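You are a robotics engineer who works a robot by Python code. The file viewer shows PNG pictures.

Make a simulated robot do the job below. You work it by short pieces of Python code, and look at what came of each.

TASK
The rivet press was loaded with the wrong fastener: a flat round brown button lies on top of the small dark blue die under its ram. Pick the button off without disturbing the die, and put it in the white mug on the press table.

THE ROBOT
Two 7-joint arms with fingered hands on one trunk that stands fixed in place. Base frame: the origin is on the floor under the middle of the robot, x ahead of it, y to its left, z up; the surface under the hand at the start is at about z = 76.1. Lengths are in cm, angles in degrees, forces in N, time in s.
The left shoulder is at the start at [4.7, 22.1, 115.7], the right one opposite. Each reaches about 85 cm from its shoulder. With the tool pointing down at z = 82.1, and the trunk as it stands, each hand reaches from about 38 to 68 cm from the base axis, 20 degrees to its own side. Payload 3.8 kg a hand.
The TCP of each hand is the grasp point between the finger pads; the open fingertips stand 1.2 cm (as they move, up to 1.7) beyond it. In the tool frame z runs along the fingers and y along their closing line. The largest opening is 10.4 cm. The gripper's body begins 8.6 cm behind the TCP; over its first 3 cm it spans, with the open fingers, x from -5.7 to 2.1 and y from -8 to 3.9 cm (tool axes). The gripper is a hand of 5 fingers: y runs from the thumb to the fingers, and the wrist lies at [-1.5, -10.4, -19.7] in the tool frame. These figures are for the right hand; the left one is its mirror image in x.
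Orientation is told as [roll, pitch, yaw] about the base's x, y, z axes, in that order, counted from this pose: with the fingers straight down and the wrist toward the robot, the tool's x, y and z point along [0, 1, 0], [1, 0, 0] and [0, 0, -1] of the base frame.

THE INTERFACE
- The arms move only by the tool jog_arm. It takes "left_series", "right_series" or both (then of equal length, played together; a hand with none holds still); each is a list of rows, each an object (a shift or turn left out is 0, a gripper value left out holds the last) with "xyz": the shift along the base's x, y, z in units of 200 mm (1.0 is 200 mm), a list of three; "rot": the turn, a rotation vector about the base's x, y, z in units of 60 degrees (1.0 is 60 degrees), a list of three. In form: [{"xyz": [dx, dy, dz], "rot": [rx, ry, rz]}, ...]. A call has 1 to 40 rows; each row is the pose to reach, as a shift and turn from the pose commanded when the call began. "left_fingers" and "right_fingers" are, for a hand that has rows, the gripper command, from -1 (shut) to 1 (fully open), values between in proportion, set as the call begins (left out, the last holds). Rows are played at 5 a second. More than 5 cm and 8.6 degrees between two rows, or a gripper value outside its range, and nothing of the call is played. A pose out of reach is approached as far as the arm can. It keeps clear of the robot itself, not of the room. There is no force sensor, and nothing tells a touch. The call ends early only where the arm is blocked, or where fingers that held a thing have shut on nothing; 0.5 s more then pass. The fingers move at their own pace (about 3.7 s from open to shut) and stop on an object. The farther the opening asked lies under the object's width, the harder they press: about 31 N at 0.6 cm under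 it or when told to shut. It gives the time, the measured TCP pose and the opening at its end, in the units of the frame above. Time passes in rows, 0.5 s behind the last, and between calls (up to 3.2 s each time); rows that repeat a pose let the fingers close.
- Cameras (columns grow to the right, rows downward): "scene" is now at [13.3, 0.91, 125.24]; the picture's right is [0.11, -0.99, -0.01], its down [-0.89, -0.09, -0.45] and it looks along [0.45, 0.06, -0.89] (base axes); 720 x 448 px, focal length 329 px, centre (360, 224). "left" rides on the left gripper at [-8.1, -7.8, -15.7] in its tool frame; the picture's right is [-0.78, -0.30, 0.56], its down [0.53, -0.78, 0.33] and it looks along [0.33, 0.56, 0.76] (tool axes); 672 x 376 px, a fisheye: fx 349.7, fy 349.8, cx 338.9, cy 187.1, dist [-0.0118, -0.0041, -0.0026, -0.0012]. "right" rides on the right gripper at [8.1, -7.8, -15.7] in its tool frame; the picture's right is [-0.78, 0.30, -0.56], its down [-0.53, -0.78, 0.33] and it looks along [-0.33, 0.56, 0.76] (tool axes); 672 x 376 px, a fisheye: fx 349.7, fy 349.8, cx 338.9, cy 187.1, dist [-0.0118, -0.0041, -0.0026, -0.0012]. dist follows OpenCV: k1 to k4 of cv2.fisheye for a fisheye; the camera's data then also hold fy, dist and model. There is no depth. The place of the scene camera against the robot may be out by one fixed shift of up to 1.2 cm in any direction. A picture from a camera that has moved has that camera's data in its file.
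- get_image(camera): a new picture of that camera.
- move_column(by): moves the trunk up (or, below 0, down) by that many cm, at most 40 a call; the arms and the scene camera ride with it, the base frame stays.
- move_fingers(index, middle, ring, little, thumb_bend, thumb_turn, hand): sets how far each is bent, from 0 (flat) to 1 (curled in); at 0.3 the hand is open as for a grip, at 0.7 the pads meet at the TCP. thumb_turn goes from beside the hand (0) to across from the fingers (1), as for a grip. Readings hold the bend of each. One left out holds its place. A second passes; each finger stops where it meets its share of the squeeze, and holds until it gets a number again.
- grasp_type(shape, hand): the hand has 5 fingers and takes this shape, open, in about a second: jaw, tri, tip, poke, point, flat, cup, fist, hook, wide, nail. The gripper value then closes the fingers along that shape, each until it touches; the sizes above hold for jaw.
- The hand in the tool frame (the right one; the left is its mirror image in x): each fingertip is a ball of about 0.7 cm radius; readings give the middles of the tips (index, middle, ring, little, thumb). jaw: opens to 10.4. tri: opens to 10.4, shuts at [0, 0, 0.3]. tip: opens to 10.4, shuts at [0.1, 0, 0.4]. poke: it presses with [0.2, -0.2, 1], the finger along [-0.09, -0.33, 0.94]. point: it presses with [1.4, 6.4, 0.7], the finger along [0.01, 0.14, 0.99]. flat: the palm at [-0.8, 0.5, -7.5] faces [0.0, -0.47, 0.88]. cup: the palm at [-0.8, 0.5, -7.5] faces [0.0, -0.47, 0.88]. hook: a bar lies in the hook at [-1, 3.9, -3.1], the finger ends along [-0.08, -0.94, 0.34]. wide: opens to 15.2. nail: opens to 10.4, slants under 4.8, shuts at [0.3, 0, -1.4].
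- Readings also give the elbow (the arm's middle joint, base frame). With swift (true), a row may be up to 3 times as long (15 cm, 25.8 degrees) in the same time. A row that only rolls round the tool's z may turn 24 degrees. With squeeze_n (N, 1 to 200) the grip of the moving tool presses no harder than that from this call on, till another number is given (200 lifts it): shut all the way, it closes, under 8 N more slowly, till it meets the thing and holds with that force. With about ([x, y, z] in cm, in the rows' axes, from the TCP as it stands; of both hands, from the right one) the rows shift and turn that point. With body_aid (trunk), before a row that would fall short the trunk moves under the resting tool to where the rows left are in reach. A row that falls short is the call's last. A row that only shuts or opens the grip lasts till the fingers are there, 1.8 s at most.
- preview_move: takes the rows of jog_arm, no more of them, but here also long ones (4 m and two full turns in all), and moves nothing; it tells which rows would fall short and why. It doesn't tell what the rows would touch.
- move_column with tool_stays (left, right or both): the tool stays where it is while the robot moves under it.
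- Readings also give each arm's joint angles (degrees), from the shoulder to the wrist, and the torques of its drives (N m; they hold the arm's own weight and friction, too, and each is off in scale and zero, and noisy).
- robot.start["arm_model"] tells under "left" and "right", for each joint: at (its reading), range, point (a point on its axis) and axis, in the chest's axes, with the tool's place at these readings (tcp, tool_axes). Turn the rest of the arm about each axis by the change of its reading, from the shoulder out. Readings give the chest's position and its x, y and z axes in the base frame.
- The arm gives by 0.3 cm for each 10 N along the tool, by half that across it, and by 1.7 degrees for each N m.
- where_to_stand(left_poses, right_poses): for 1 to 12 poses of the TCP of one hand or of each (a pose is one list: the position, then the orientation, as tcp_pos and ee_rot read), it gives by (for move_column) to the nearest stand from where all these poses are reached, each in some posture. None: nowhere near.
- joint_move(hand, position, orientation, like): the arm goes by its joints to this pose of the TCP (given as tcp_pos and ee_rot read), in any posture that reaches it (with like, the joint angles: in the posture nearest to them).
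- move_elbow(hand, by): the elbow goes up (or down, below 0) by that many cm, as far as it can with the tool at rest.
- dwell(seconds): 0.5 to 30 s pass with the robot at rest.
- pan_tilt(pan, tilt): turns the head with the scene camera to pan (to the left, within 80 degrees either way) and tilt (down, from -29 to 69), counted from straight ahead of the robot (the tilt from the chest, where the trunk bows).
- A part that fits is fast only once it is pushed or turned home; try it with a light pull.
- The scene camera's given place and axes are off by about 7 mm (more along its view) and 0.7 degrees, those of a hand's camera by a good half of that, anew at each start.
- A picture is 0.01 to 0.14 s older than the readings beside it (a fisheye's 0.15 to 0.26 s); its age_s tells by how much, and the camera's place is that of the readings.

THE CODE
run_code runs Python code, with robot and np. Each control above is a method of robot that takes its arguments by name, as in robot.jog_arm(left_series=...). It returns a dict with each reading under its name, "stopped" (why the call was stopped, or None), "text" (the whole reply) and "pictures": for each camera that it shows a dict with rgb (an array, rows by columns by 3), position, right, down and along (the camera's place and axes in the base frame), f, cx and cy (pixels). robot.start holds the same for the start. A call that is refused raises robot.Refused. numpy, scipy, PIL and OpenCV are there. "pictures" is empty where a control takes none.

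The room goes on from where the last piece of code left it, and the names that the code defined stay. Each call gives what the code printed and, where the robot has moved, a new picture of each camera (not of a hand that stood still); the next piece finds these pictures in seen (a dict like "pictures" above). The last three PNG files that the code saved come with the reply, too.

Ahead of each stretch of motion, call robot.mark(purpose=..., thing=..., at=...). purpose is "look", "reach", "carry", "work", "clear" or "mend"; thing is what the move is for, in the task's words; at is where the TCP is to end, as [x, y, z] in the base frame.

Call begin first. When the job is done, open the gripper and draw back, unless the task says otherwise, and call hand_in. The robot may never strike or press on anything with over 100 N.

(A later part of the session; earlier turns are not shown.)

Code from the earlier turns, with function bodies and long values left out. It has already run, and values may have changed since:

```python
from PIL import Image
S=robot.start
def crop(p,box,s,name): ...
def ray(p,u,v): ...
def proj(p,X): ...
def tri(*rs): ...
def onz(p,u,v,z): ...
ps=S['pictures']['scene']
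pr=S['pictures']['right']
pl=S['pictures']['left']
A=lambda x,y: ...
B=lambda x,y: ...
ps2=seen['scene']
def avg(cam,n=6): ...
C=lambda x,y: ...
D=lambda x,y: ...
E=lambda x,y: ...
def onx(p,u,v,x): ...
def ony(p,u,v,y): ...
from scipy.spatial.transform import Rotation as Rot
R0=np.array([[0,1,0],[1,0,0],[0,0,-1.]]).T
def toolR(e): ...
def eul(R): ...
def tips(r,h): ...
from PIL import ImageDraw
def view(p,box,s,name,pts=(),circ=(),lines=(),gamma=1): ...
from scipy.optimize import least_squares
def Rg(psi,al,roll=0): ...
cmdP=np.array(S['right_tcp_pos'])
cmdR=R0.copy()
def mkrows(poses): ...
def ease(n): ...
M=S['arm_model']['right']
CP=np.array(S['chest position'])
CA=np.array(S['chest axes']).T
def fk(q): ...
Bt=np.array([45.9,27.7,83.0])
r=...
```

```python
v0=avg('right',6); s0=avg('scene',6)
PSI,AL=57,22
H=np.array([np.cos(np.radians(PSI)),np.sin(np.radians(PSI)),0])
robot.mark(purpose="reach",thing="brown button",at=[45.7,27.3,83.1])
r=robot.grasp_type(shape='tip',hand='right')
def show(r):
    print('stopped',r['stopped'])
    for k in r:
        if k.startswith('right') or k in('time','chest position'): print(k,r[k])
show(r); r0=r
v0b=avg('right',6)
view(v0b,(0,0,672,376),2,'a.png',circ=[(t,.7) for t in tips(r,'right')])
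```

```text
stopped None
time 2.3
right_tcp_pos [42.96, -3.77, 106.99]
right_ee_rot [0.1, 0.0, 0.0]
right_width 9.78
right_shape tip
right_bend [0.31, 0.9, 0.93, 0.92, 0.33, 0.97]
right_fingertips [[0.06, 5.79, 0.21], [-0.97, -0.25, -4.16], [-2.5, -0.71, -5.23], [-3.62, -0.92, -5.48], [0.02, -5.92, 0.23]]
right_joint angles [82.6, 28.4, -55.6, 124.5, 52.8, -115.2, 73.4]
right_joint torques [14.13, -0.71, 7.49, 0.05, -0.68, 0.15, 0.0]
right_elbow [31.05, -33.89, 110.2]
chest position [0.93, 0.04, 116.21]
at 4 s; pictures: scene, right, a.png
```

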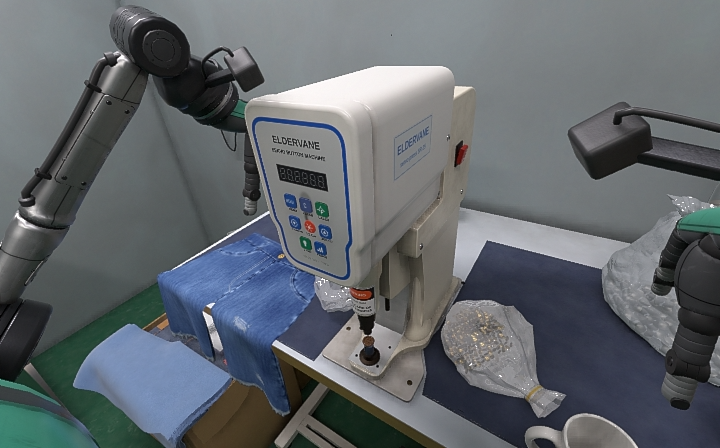

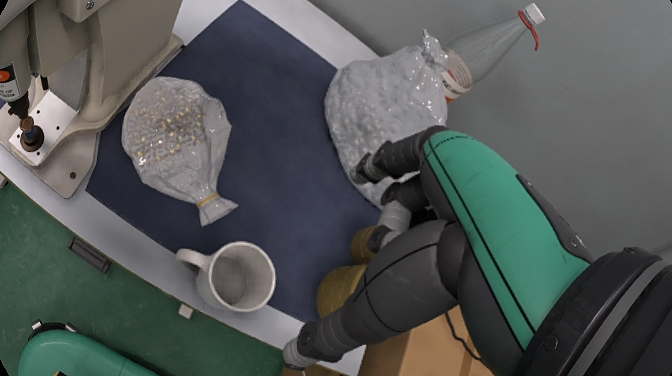

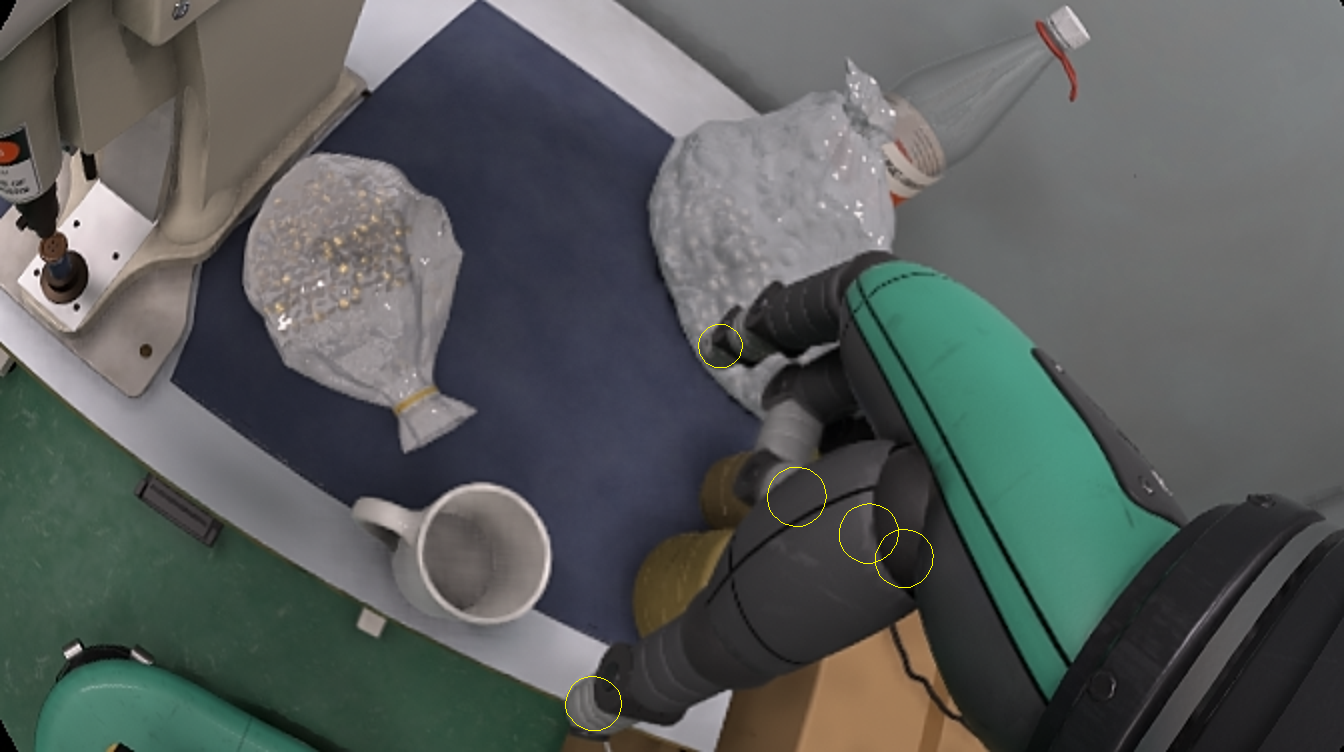

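```python
Bt=np.array([45.8,27.6,83.0])
P1=Bt-11*np.array([np.cos(np.radians(68)),np.sin(np.radians(68)),0])+[0,0,3.5]
poses=[(cmdP+(P1-cmdP)*s,Rg(90+(PSI-90)*s,90+(AL-90)*s)) for s in ease(17)]
ok=True
for d in ([0,0,0],[-1,1,-1],[1,1,-1],[-1,1,1]):
    t=robot.preview_move(right_series=mkrows(poses+[(P1+(Bt+d-P1)*s,Rg(PSI,AL)) for s in ease(6)]))['text']
    print(d,t.split('\n')[0])
    ok&=t.startswith('every')
def go(poses,**kw):
    global cmdP,cmdR
    r=robot.jog_arm(right_series=mkrows(poses),**kw)
    cmdP,cmdR=np.array(poses[-1][0]),poses[-1][1]
    show(r); print('cmd',cmdP,eul(cmdR))
    return r
if ok:
    r1=go(poses,right_fingers=-0.2)
    print(r1['text'][:300])
```

```text
[0, 0, 0] every row is in reach
[-1, 1, -1] every row is in reach
[1, 1, -1] every row is in reach
[-1, 1, 1] every row is in reach
stopped None
time 10.2
right_tcp_pos [41.7, 17.25, 86.56]
right_ee_rot [67.6, -0.2, -32.7]
right_width 4.22
right_shape tip
right_bend [0.54, 0.93, 0.95, 0.96, 0.54, 1.0]
right_fingertips [[-0.03, 2.74, 0.39], [-0.89, -0.43, -4.65], [-2.5, -0.74, -5.52], [-3.56, -0.94, -6.08], [0.01, -2.96, 0.25]]
right_joint angles [42.1, 13.0, -87.2, 108.3, -34.8, -75.5, 154.9]
right_joint torques [10.18, -4.13, 5.63, 5.41, -1.06, 0.12, -0.01]
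right_elbow [21.45, -25.72, 91.85]
right joints allow a turn about the tool's z of [90.0, -360.0]
chest position [0.96, 0.04, 116.19]
cmd [41.68 17.4  86.5 ] [ 68.   0. -33.]
time: 10.2
left_tcp_pos: [44.47, 39.8, 109.89]
left_ee_rot: [0.0, -0.1, 0.1]
left_width: 10.37
left_shape: jaw
left_bend: [0.3, 0.3, 0.3, 0.3, 0.3, 0.97]
left_fingertips: [[-0.61, 5.77, 0.35], [1.11, 5.98, 0.46], [2.75, 6.02, -0.04], [4.22, 5.76, -1.9], [-0.03, -5.89, 0.2]]
left_joint angles: [30.3,
at 10 s; pictures: scene, right
```

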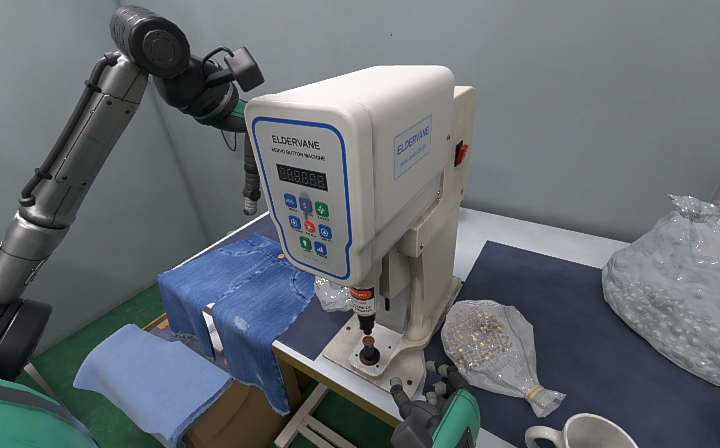

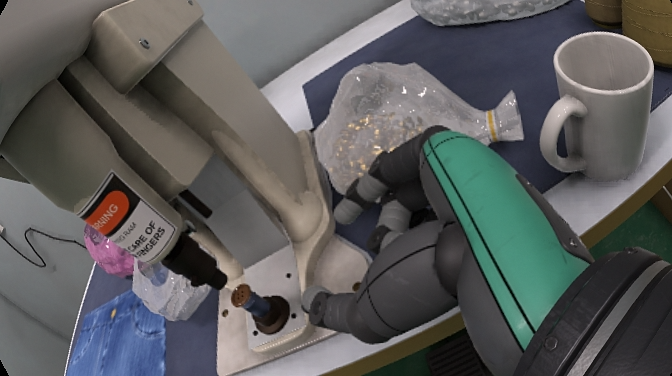

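```python
v1=avg('right',6); s1=avg('scene',6)
print({a:b for a,b in v1.items() if a!='rgb'})
view(v1,(190,230,390,376),6,'a.png',pts=[Bt],gamma=.7)
view(v0b,(0,70,130,210),8,'b.png',gamma=.7)
view(v1,(280,160,420,340),6,'c.png',circ=[(t,.7) for t in tips(r1,'right')],gamma=.6)
```

```text
{'position': array([ 28.88,  11.89, 100.01]), 'right': array([-0.19, -0.84, -0.51]), 'down': array([-0.6 ,  0.51, -0.62]), 'along': array([ 0.78,  0.18, -0.6 ]), 'f': 349.7, 'cx': 338.9, 'cy': 187.1, 'fy': 349.8, 'dist': array([-0.01, -0.  , -0.  , -0.  ]), 'model': 'fisheye', 'age_s': 0.167}
at 10 s; pictures: a.png, b.png, c.png
```

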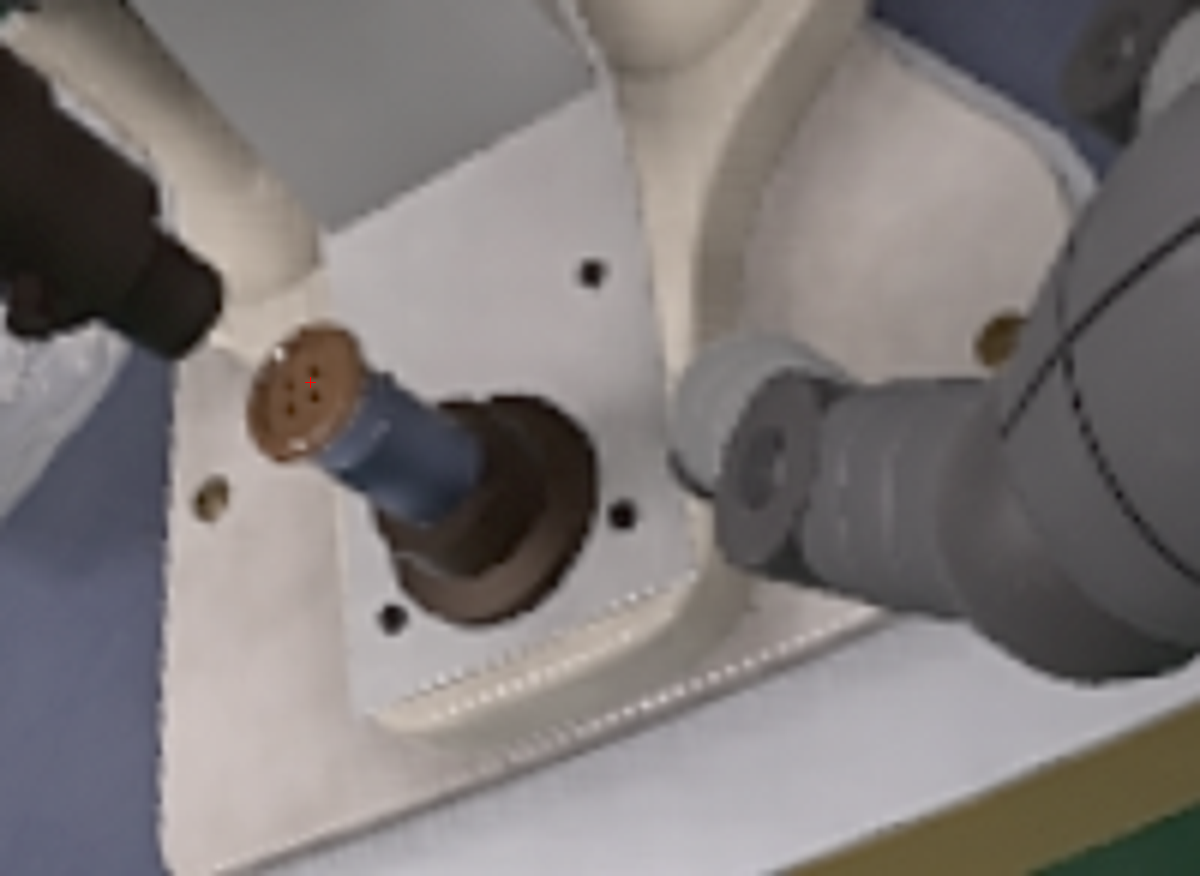

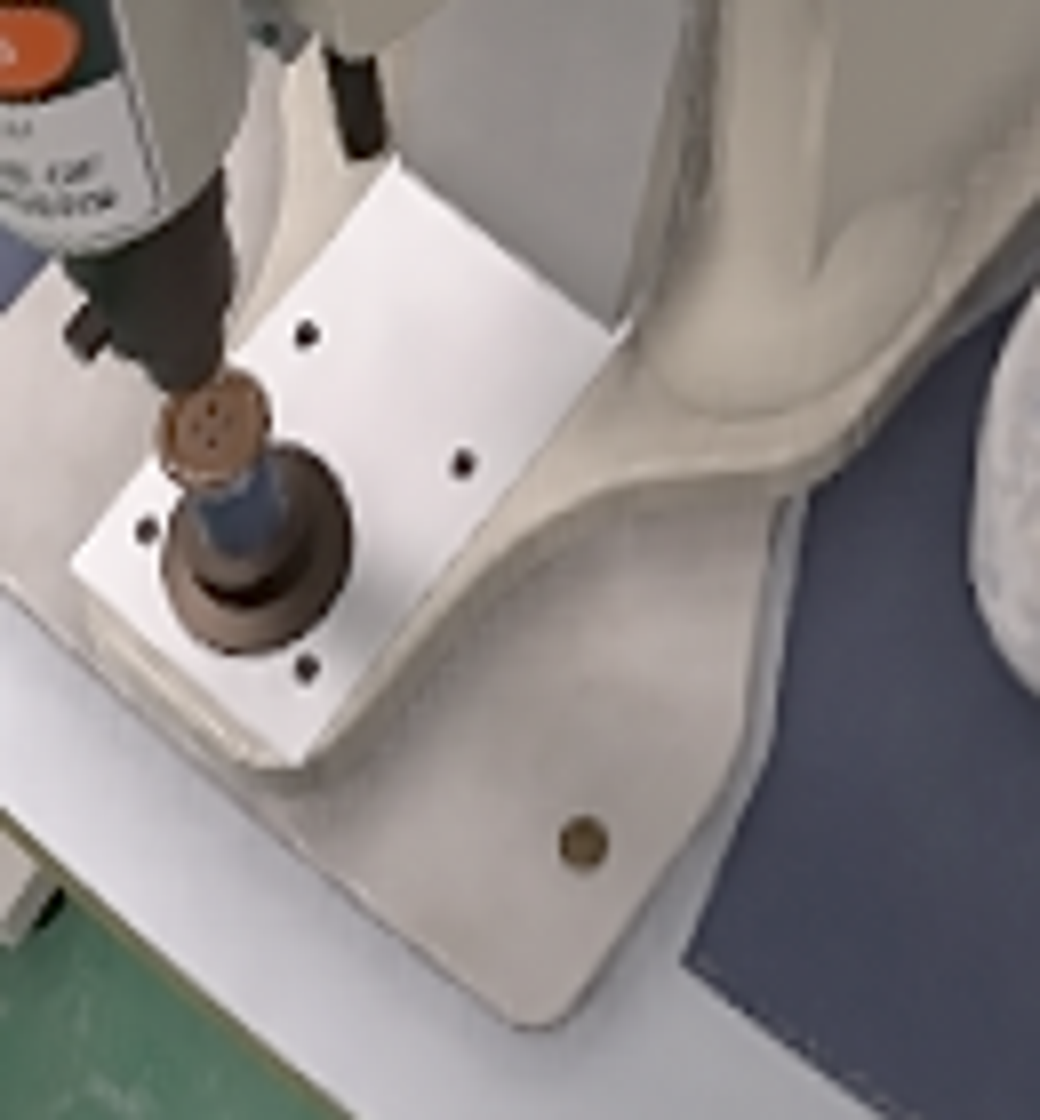

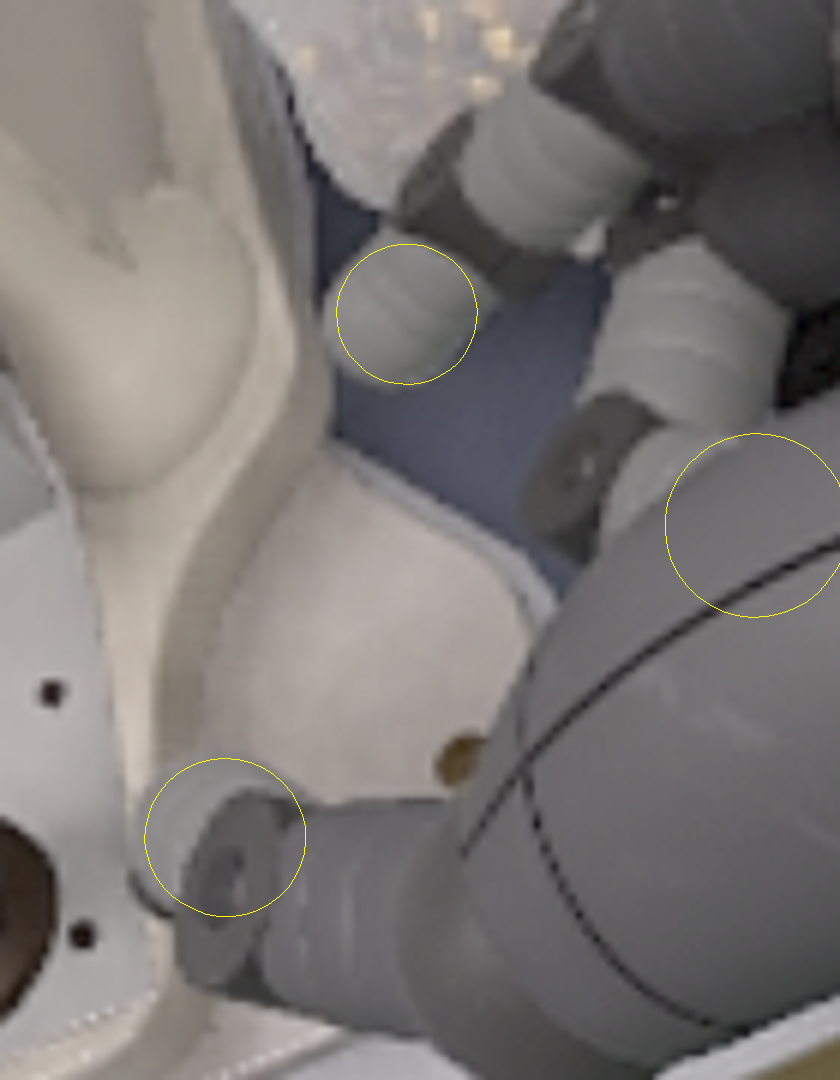

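```python
view(v1,(430,0,672,200),5,'a.png',gamma=.7)
view(v1,(100,0,350,240),5,'b.png',gamma=.7)
view(v0b,(60,0,310,240),5,'c.png',gamma=.7)
```

```text
at 10 s; pictures: a.png, b.png, c.png
```

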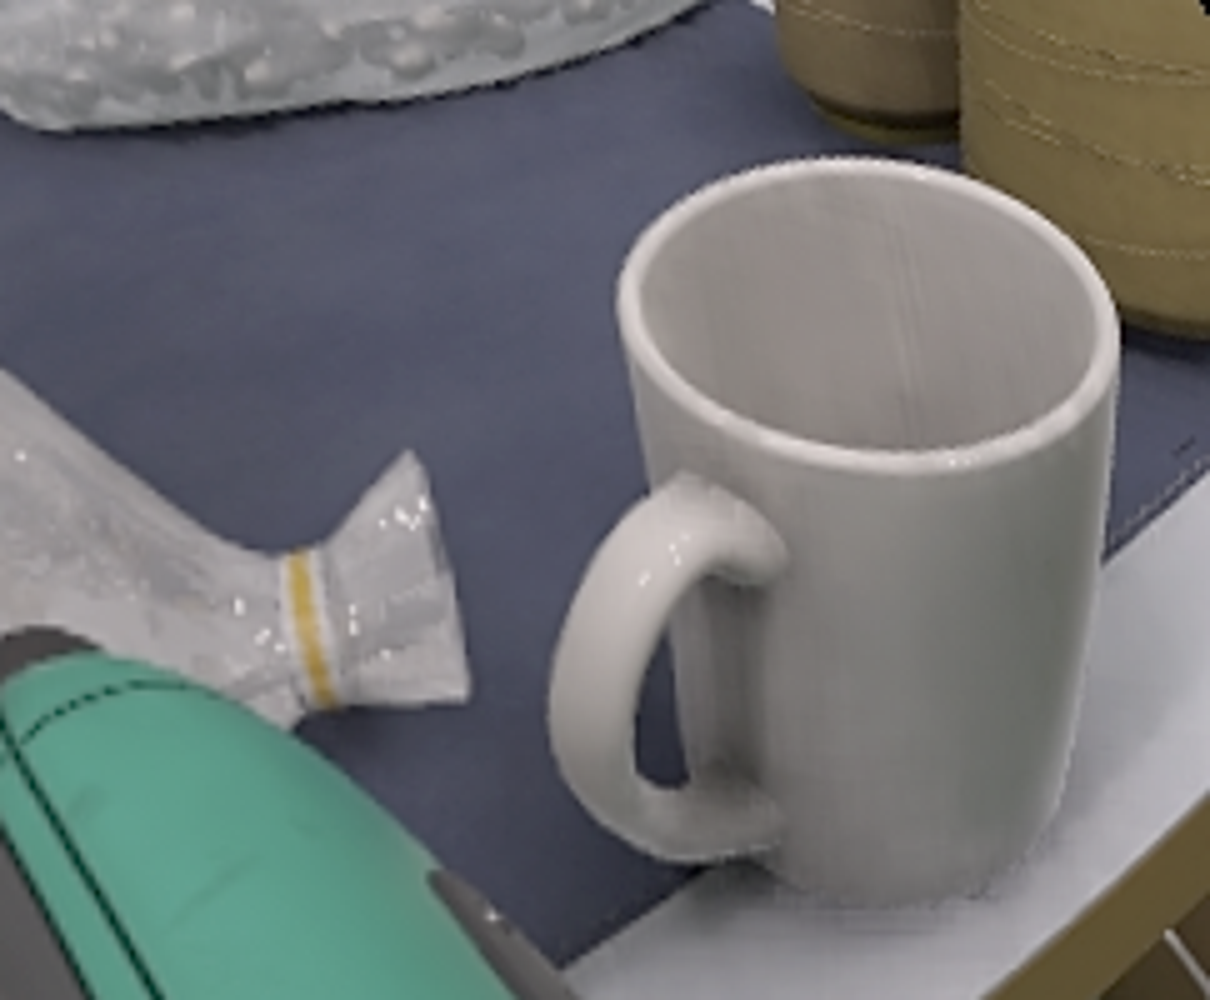

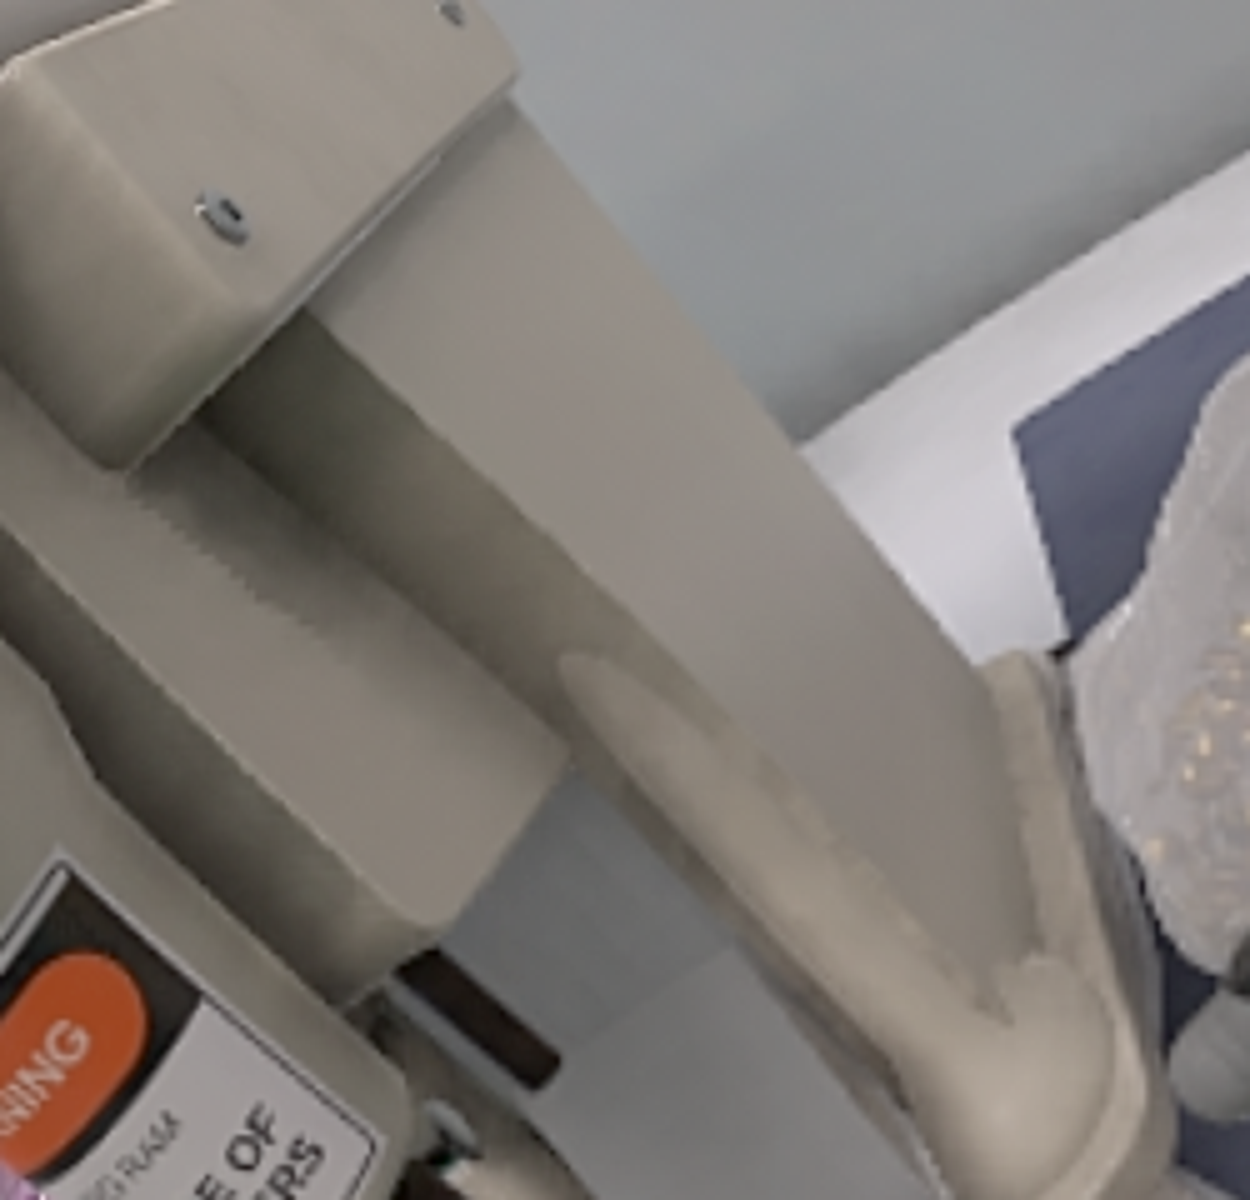

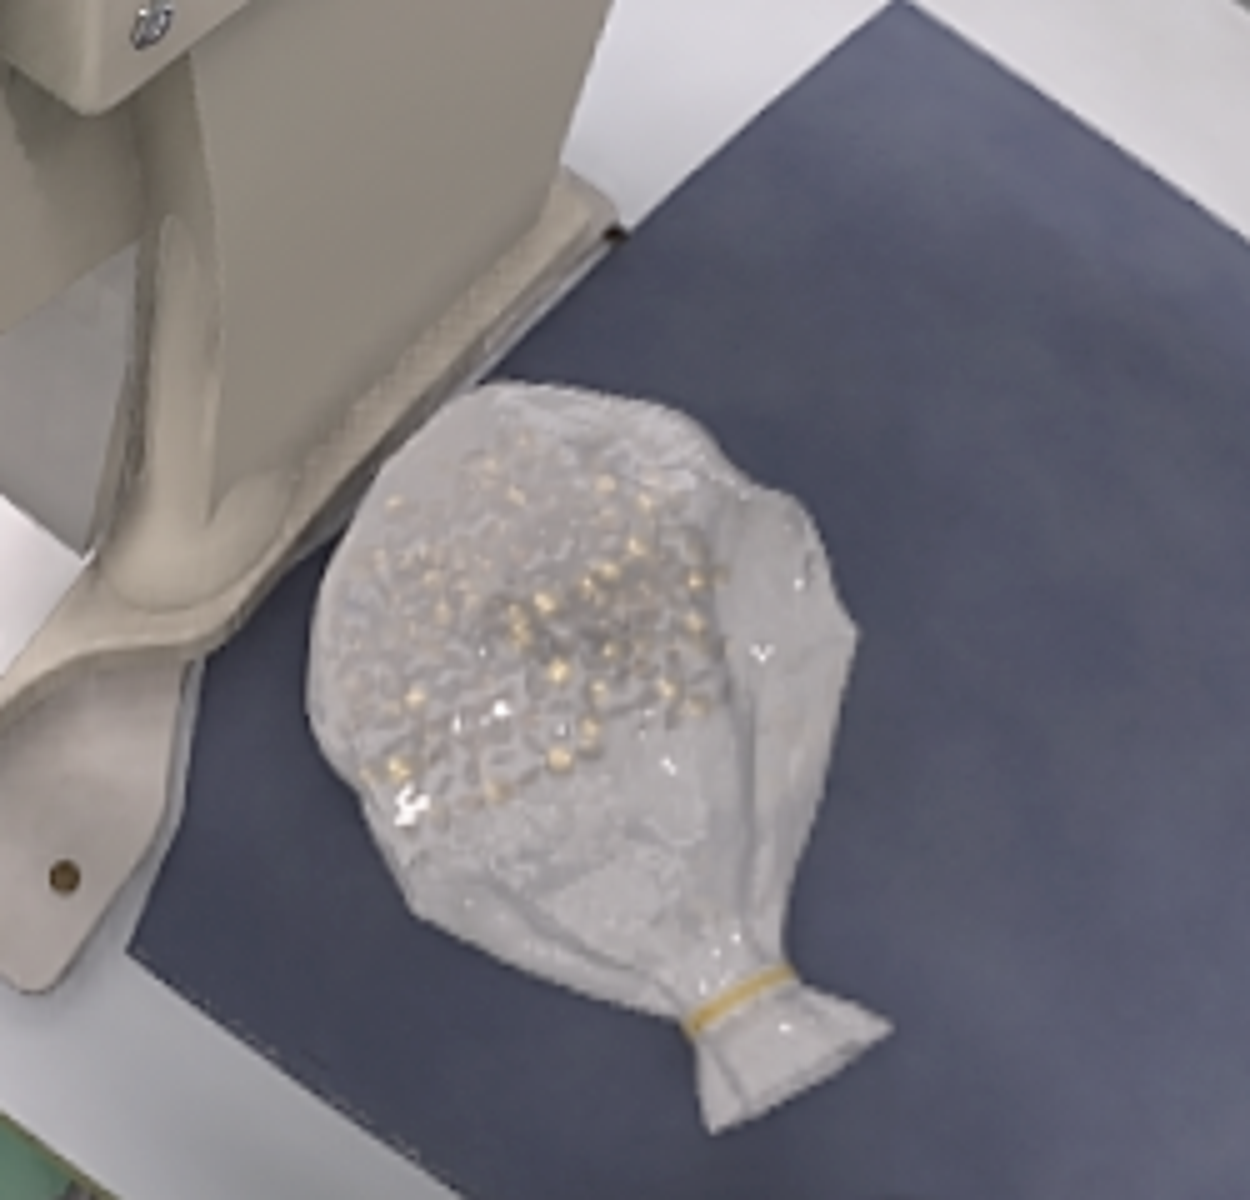

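```python
view(v1,(205,265,295,345),12,'a.png',gamma=.7)
view(s0,(400,220,650,448),5,'b.png',gamma=.7)
view(ps,(210,0,460,220),5,'c.png',gamma=.7)
```

```text
at 10 s; pictures: a.png, b.png, c.png
```

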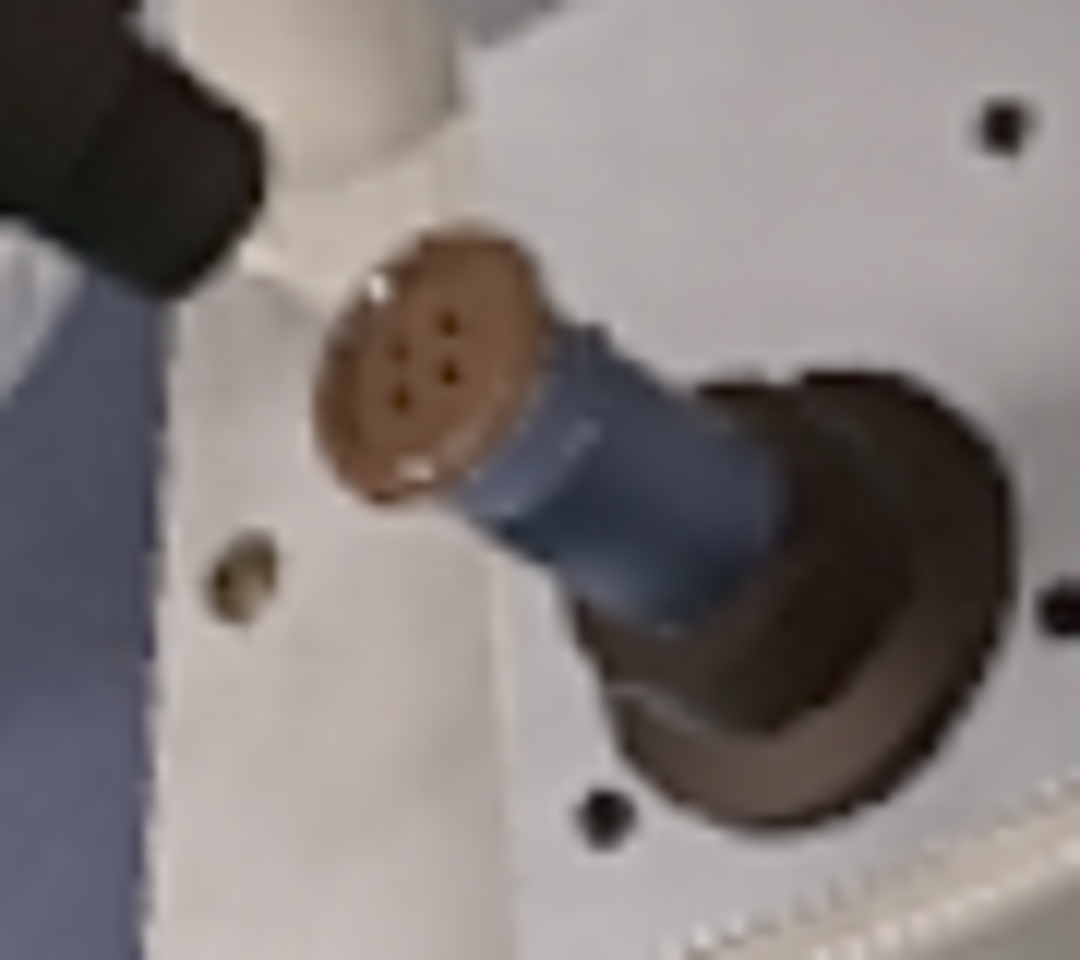

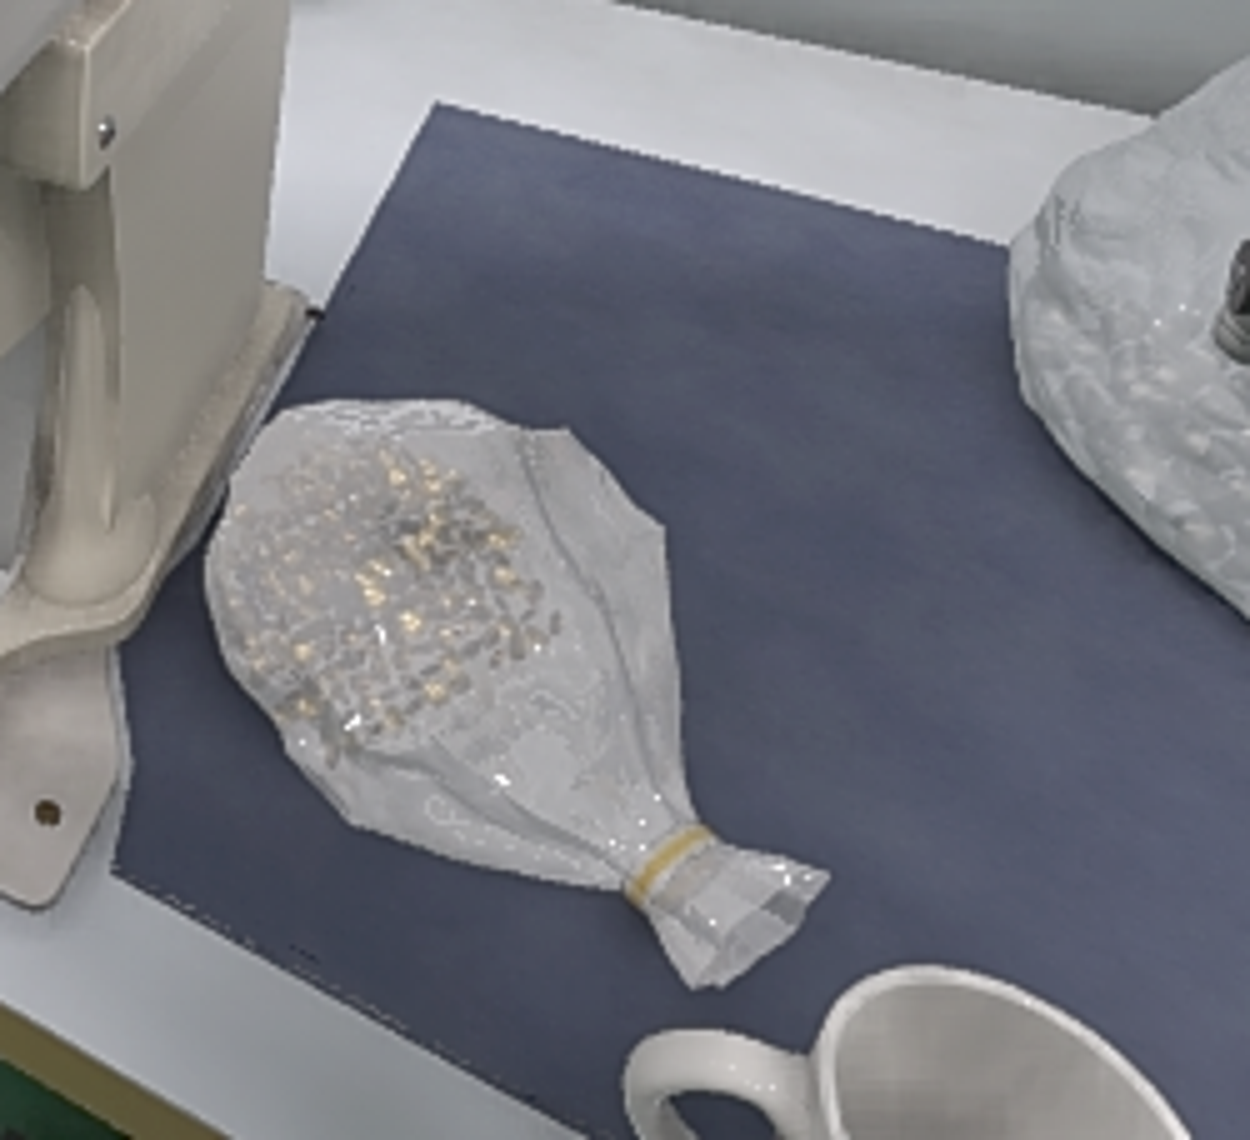

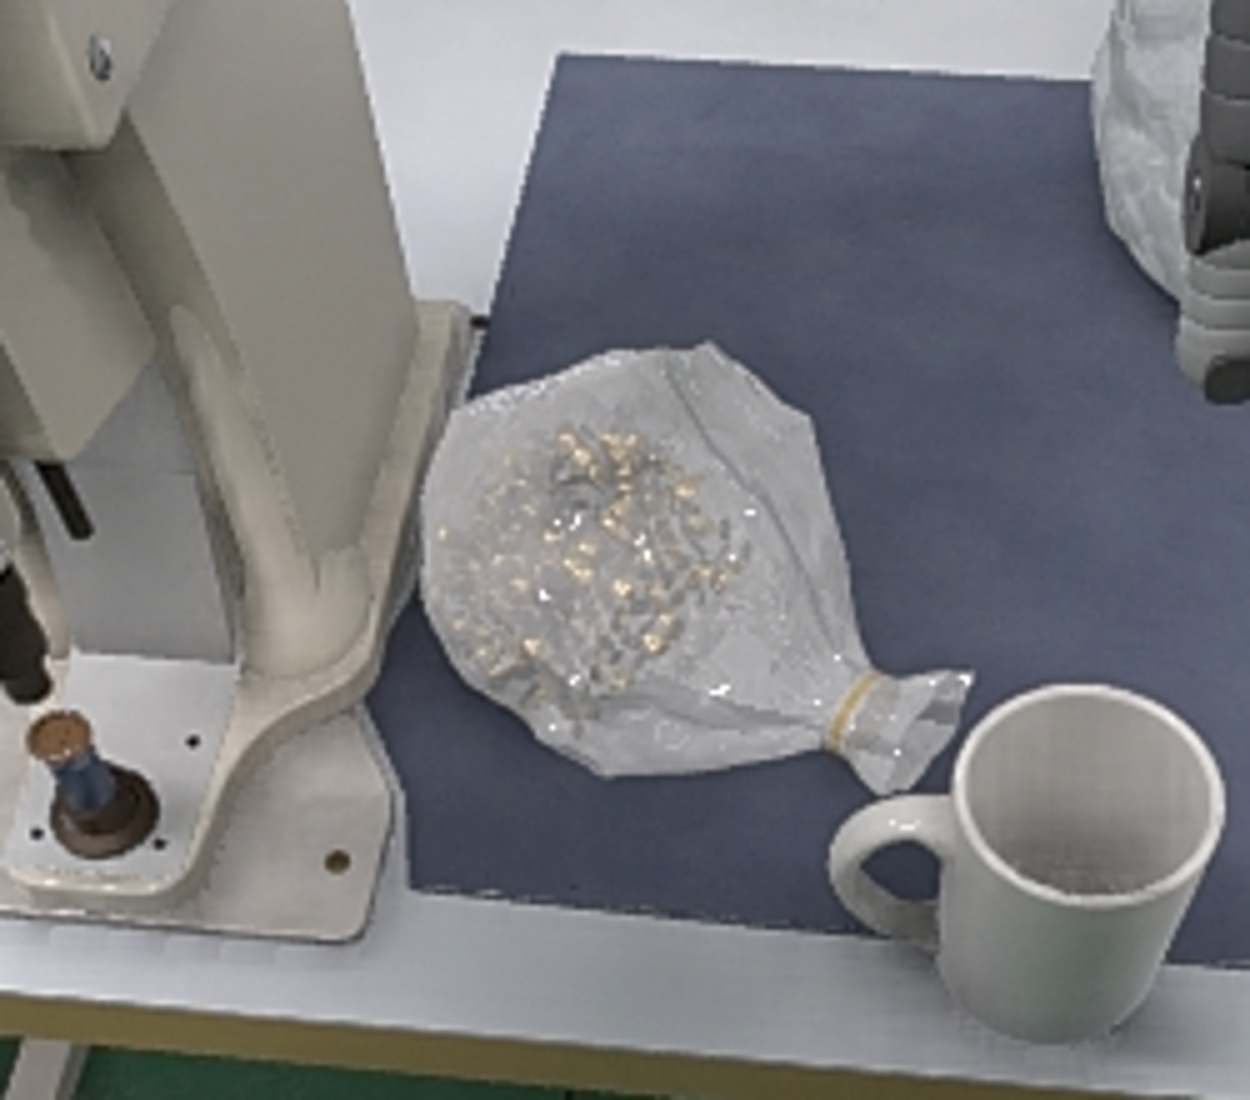

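```python
def Z(x0,y0,s): return lambda x,y:(x0+x/s-.5,y0+y/s-.5)
a1=Z(190,230,6);b0=Z(0,70,8);m1=Z(430,0,5);p1=Z(100,0,5);c0=Z(60,0,5);z1=Z(205,265,12);sb=Z(400,220,5);sa=Z(210,0,5)
def blob(p,uv,rad=4):
    g=p['rgb'].astype(float).mean(2); u,v=uv
    for _ in range(3):
        yy,xx=np.mgrid[int(round(v))-rad-1:int(round(v))+rad+2,int(round(u))-rad-1:int(round(u))+rad+2]
        d=np.hypot(xx-u,yy-v); pa=g[yy,xx]; bg=np.median(pa[(d>rad-1)&(d<rad+1)]); lo=pa[d<rad-1].min()
        w=np.clip((bg-pa)/(bg-lo)-.25,0,None)*(d<rad-.5); u,v=(w*xx).sum()/w.sum(),(w*yy).sum()/w.sum()
    return (u,v)
views={'v0':(v0b,'h'),'v1':(v1,'h'),'sa':(ps,'s'),'sb':(s0,'s')}
obs={
'button':{'v0':b0(214,427),'v1':z1(432,364),'sa':A(431,463),'sb':E(387,407)},
'h1':{'v0':blob(v0b,b0(462,464),3),'v1':blob(v1,a1(591,273)),'sa':blob(ps,A(591,469),3),'sb':blob(s0,E(558,458),3)},
'h2':{'v0':blob(v0b,b0(306,667),3),'v1':blob(v1,a1(622,515)),'sa':blob(ps,A(552,593),3),'sb':blob(s0,E(459,609),3)},
'h3':{'v0':b0(147,530),'v1':blob(v1,a1(392,618)),'sa':blob(ps,A(404,580),3),'sb':blob(s0,E(291,522),3)},
'holeR':{'v0':b0(583,842),'sa':A(764,613),'sb':E(716,740)},
'holeL':{'v1':z1(243,578),'sa':A(301,456),'sb':E(227,307)},
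'plateL':{'v0':b0(396,158),'v1':a1(328,241)},
'screw':{'v0':c0(151,24),'v1':p1(224,216),'sa':sa(101,58),'sb':sb(106,132)},
'matfar':{'v0':c0(902,-3),'v1':p1(1010,431),'sa':sa(558,54),'sb':sb(436,101)},
'matnear':{'v0':b0(682,964),'sa':sa(411,889),'sb':sb(111,870)},
'bagtip':{'v0':c0(895,1026),'v1':m1(410,448),'sa':sa(976,671),'sb':sb(832,874)},
'bagtip2':{'v0':c0(712,1135),'v1':m1(470,700)},
'bagc':{'v0':c0(859,630),'sa':sa(811,417),'sb':sb(665,527)},
'rod':{'v0':b0(364,146),'v1':p1(546,1070),'sa':A(458,220),'sb':E(539,155)},
}
def corr(p,kind,th):
    t,w=(th[0:3],th[3:6]) if kind=='h' else (th[6:9],th[9:12])
    Rc=np.array([p['right'],p['down'],p['along']]).T
    q=dict(p); q['position']=p['position']+Rc@t+(th[12:15] if kind=='s' else 0)
    Rn=Rc@Rot.from_rotvec(np.radians(w)).as_matrix(); q['right'],q['down'],q['along']=Rn.T
    return q
tipobs=[]
def ba(useplane=True,usetips=True):
    names=list(obs); vn=list(views)
    X0=[tri(*[ray(views[v][0],*uv) for v,uv in obs[n].items()])[0] for n in names]
    nv=len(vn)
    def cams(x):
        out={}
        for i,v in enumerate(vn):
            q=corr(*views[v],x[:15]); e=np.zeros(15); e[:6]=x[15+6*i:21+6*i]; out[v]=corr(q,'h',e)
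        return out
    def f(x):
        cs=cams(x); X=x[15+6*nv:].reshape(-1,3); res=[]
        for n,P in zip(names,X):
            sg=.25 if n in('h1','h2','h3','holeR','holeL','h4') else .5
            for v,uv in obs[n].items(): res+=list((proj(cs[v],P)-uv)/sg)
            if useplane and n.startswith('mat'): res.append((P[2]-76.15)/.15)
        if usetips:
            for v,P,uv,sg in tipobs: res+=list((proj(corr(*views[v],x[:15]),P)-uv)/sg)
        res+=list(x[:15]/np.array([.25,.25,.35,.3,.3,.3,.4,.4,.6,.5,.5,.5,.6,.6,.6]))
        res+=list(x[15:15+6*nv]/np.tile([.03,.03,.03,.05,.05,.05],nv))
        return np.array(res)
    o=least_squares(f,np.r_[np.zeros(15+6*nv),np.ravel(X0)],loss='soft_l1',f_scale=2)
    cov=np.linalg.inv(o.jac.T@o.jac); sd=np.sqrt(np.diag(cov))
    print('cost',o.cost,len(o.fun),len(o.x)); print('th',o.x[:15]); print('sd',sd[:15])
    X=dict(zip(names,o.x[15+6*nv:].reshape(-1,3))); cs=cams(o.x)
    for i,n in enumerate(names): print(n,X[n],sd[15+6*nv+3*i:18+6*nv+3*i],{v:np.round(proj(cs[v],X[n])-uv,1).tolist() for v,uv in obs[n].items()})
    return o.x[:15],X,cs
th,X,cs=ba(False)
th,X,cs=ba(True)
view(corr(v1,'h',th),(280,160,420,340),6,'c.png',circ=[(t,.7) for t in tips(r1,'right')],gamma=.6)
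view(corr(s1,'s',th),(370,340,470,420),10,'b.png',circ=[(t,.7) for t in tips(r1,'right')],gamma=.6)
```

```text
cost 10.083570806861312 135 81
th [ 0.17  0.14 -0.13 -0.03  0.1   0.27  0.05  0.34 -0.26 -0.31 -0.03 -0.16
  0.35  0.06 -0.39]
sd [0.22 0.16 0.27 0.13 0.12 0.13 0.29 0.25 0.21 0.16 0.13 0.12 0.41 0.35
 0.35]
button [46.17 28.21 82.22] [0.32 0.15 0.39] {'v0': [-0.1, -0.1], 'v1': [0.0, -0.1], 'sa': [-0.0, 0.2], 'sb': [0.0, 0.0]}
h1 [49.7  25.97 77.98] [0.34 0.13 0.43] {'v0': [0.1, 0.0], 'v1': [-0.1, -0.0], 'sa': [-0.0, 0.1], 'sb': [-0.0, 0.0]}
h2 [45.14 25.98 77.97] [0.31 0.14 0.44] {'v0': [-0.1, -0.1], 'v1': [0.1, -0.2], 'sa': [-0.0, 0.1], 'sb': [-0.1, 0.1]}
h3 [45.14 30.42 77.97] [0.31 0.16 0.43] {'v0': [0.1, 0.1], 'v1': [0.0, -0.0], 'sa': [-0.1, -0.0], 'sb': [-0.1, 0.0]}
holeR [46.16 20.24 76.37] [0.32 0.13 0.46] {'v0': [-0.0, 0.0], 'sa': [0.0, 0.1], 'sb': [0.0, -0.1]}
holeL [50.69 36.23 76.27] [0.36 0.22 0.47] {'v1': [-0.0, 0.1], 'sa': [0.0, -0.1], 'sb': [0.1, -0.1]}
plateL [53.34 31.48 78.12] [0.38 0.19 0.45] {'v0': [0.2, 0.1], 'v1': [-0.2, 0.1]}
screw [ 52.16  21.44 100.97] [0.34 0.1  0.21] {'v0': [-0.0, -0.0], 'v1': [-0.0, 0.0], 'sa': [-0.1, 0.0], 'sb': [0.3, 0.0]}
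matfar [95.82 20.29 75.57] [0.84 0.16 0.53] {'v0': [-0.3, -0.3], 'v1': [-0.1, 0.1], 'sa': [0.5, -0.1], 'sb': [0.1, 0.2]}
matnear [45.64 17.59 75.79] [0.33 0.16 0.52] {'v0': [0.1, -0.1], 'sa': [-0.4, -0.1], 'sb': [0.2, 0.3]}
bagtip [55.08 -1.99 78.89] [0.37 0.29 0.42] {'v0': [-0.2, -0.2], 'v1': [1.0, 0.2], 'sa': [-0.2, -0.4], 'sb': [0.0, -0.6]}
bagtip2 [50.07  0.81 77.29] [0.34 0.27 0.45] {'v0': [0.2, 0.4], 'v1': [-0.3, 0.0]}
bagc [62.44  4.74 83.16] [0.5  0.23 0.49] {'v0': [0.2, 0.1], 'sa': [0.0, -0.1], 'sb': [-0.3, -0.0]}
rod [48.87 25.67 88.71] [0.33 0.12 0.32] {'v0': [0.0, -0.2], 'v1': [-0.2, 0.2], 'sa': [0.3, -0.2], 'sb': [0.3, 0.4]}
cost 10.650386057120535 137 81
th [ 0.02  0.13 -0.21  0.01  0.07  0.26  0.    0.38 -0.32 -0.28 -0.05 -0.18
  0.5   0.2  -0.49]
sd [0.13 0.16 0.26 0.13 0.12 0.13 0.29 0.25 0.21 0.15 0.13 0.12 0.38 0.32
 0.34]
button [46.   28.18 82.54] [0.26 0.15 0.2 ] {'v0': [-0.0, -0.1], 'v1': [-0.0, -0.1], 'sa': [-0.0, 0.2], 'sb': [0.0, 0.0]}
h1 [49.49 25.96 78.34] [0.26 0.13 0.2 ] {'v0': [0.1, 0.0], 'v1': [-0.1, -0.0], 'sa': [-0.0, 0.1], 'sb': [-0.0, 0.0]}
h2 [44.98 25.97 78.32] [0.26 0.14 0.2 ] {'v0': [-0.1, -0.1], 'v1': [0.1, -0.2], 'sa': [-0.1, 0.1], 'sb': [-0.1, 0.1]}
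h3 [44.98 30.37 78.32] [0.26 0.15 0.2 ] {'v0': [0.1, 0.1], 'v1': [-0.0, -0.0], 'sa': [-0.1, -0.0], 'sb': [-0.1, 0.0]}
holeR [45.99 20.27 76.73] [0.26 0.13 0.23] {'v0': [-0.0, 0.0], 'sa': [0.0, 0.1], 'sb': [0.0, -0.1]}
holeL [50.48 36.14 76.63] [0.29 0.2  0.25] {'v1': [-0.0, 0.1], 'sa': [0.0, -0.1], 'sb': [0.1, -0.1]}
plateL [53.1  31.43 78.48] [0.28 0.19 0.24] {'v0': [0.3, 0.1], 'v1': [-0.2, 0.1]}
screw [ 51.94  21.48 101.12] [0.25 0.1  0.13] {'v0': [-0.0, -0.0], 'v1': [0.0, 0.0], 'sa': [-0.1, 0.0], 'sb': [0.2, 0.0]}
matfar [95.02 20.31 76.1 ] [0.32 0.15 0.14] {'v0': [-0.4, -0.2], 'v1': [-0.2, -0.1], 'sa': [0.5, -0.1], 'sb': [0.1, 0.2]}
matnear [45.48 17.66 76.15] [0.25 0.14 0.14] {'v0': [0.1, -0.1], 'sa': [-0.4, -0.1], 'sb': [0.2, 0.4]}
bagtip [54.86 -1.77 79.21] [0.27 0.15 0.23] {'v0': [-0.2, -0.2], 'v1': [1.1, 0.2], 'sa': [-0.2, -0.3], 'sb': [0.0, -0.6]}
bagtip2 [49.89  1.01 77.62] [0.27 0.15 0.25] {'v0': [0.1, 0.3], 'v1': [-0.2, 0.0]}
bagc [62.14  4.92 83.47] [0.37 0.13 0.35] {'v0': [0.2, 0.1], 'sa': [0.0, -0.1], 'sb': [-0.3, -0.0]}
rod [48.68 25.67 88.96] [0.26 0.12 0.16] {'v0': [0.0, -0.2], 'v1': [-0.2, 0.2], 'sa': [0.3, -0.1], 'sb': [0.3, 0.4]}
at 10 s; pictures: c.png, b.png
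```

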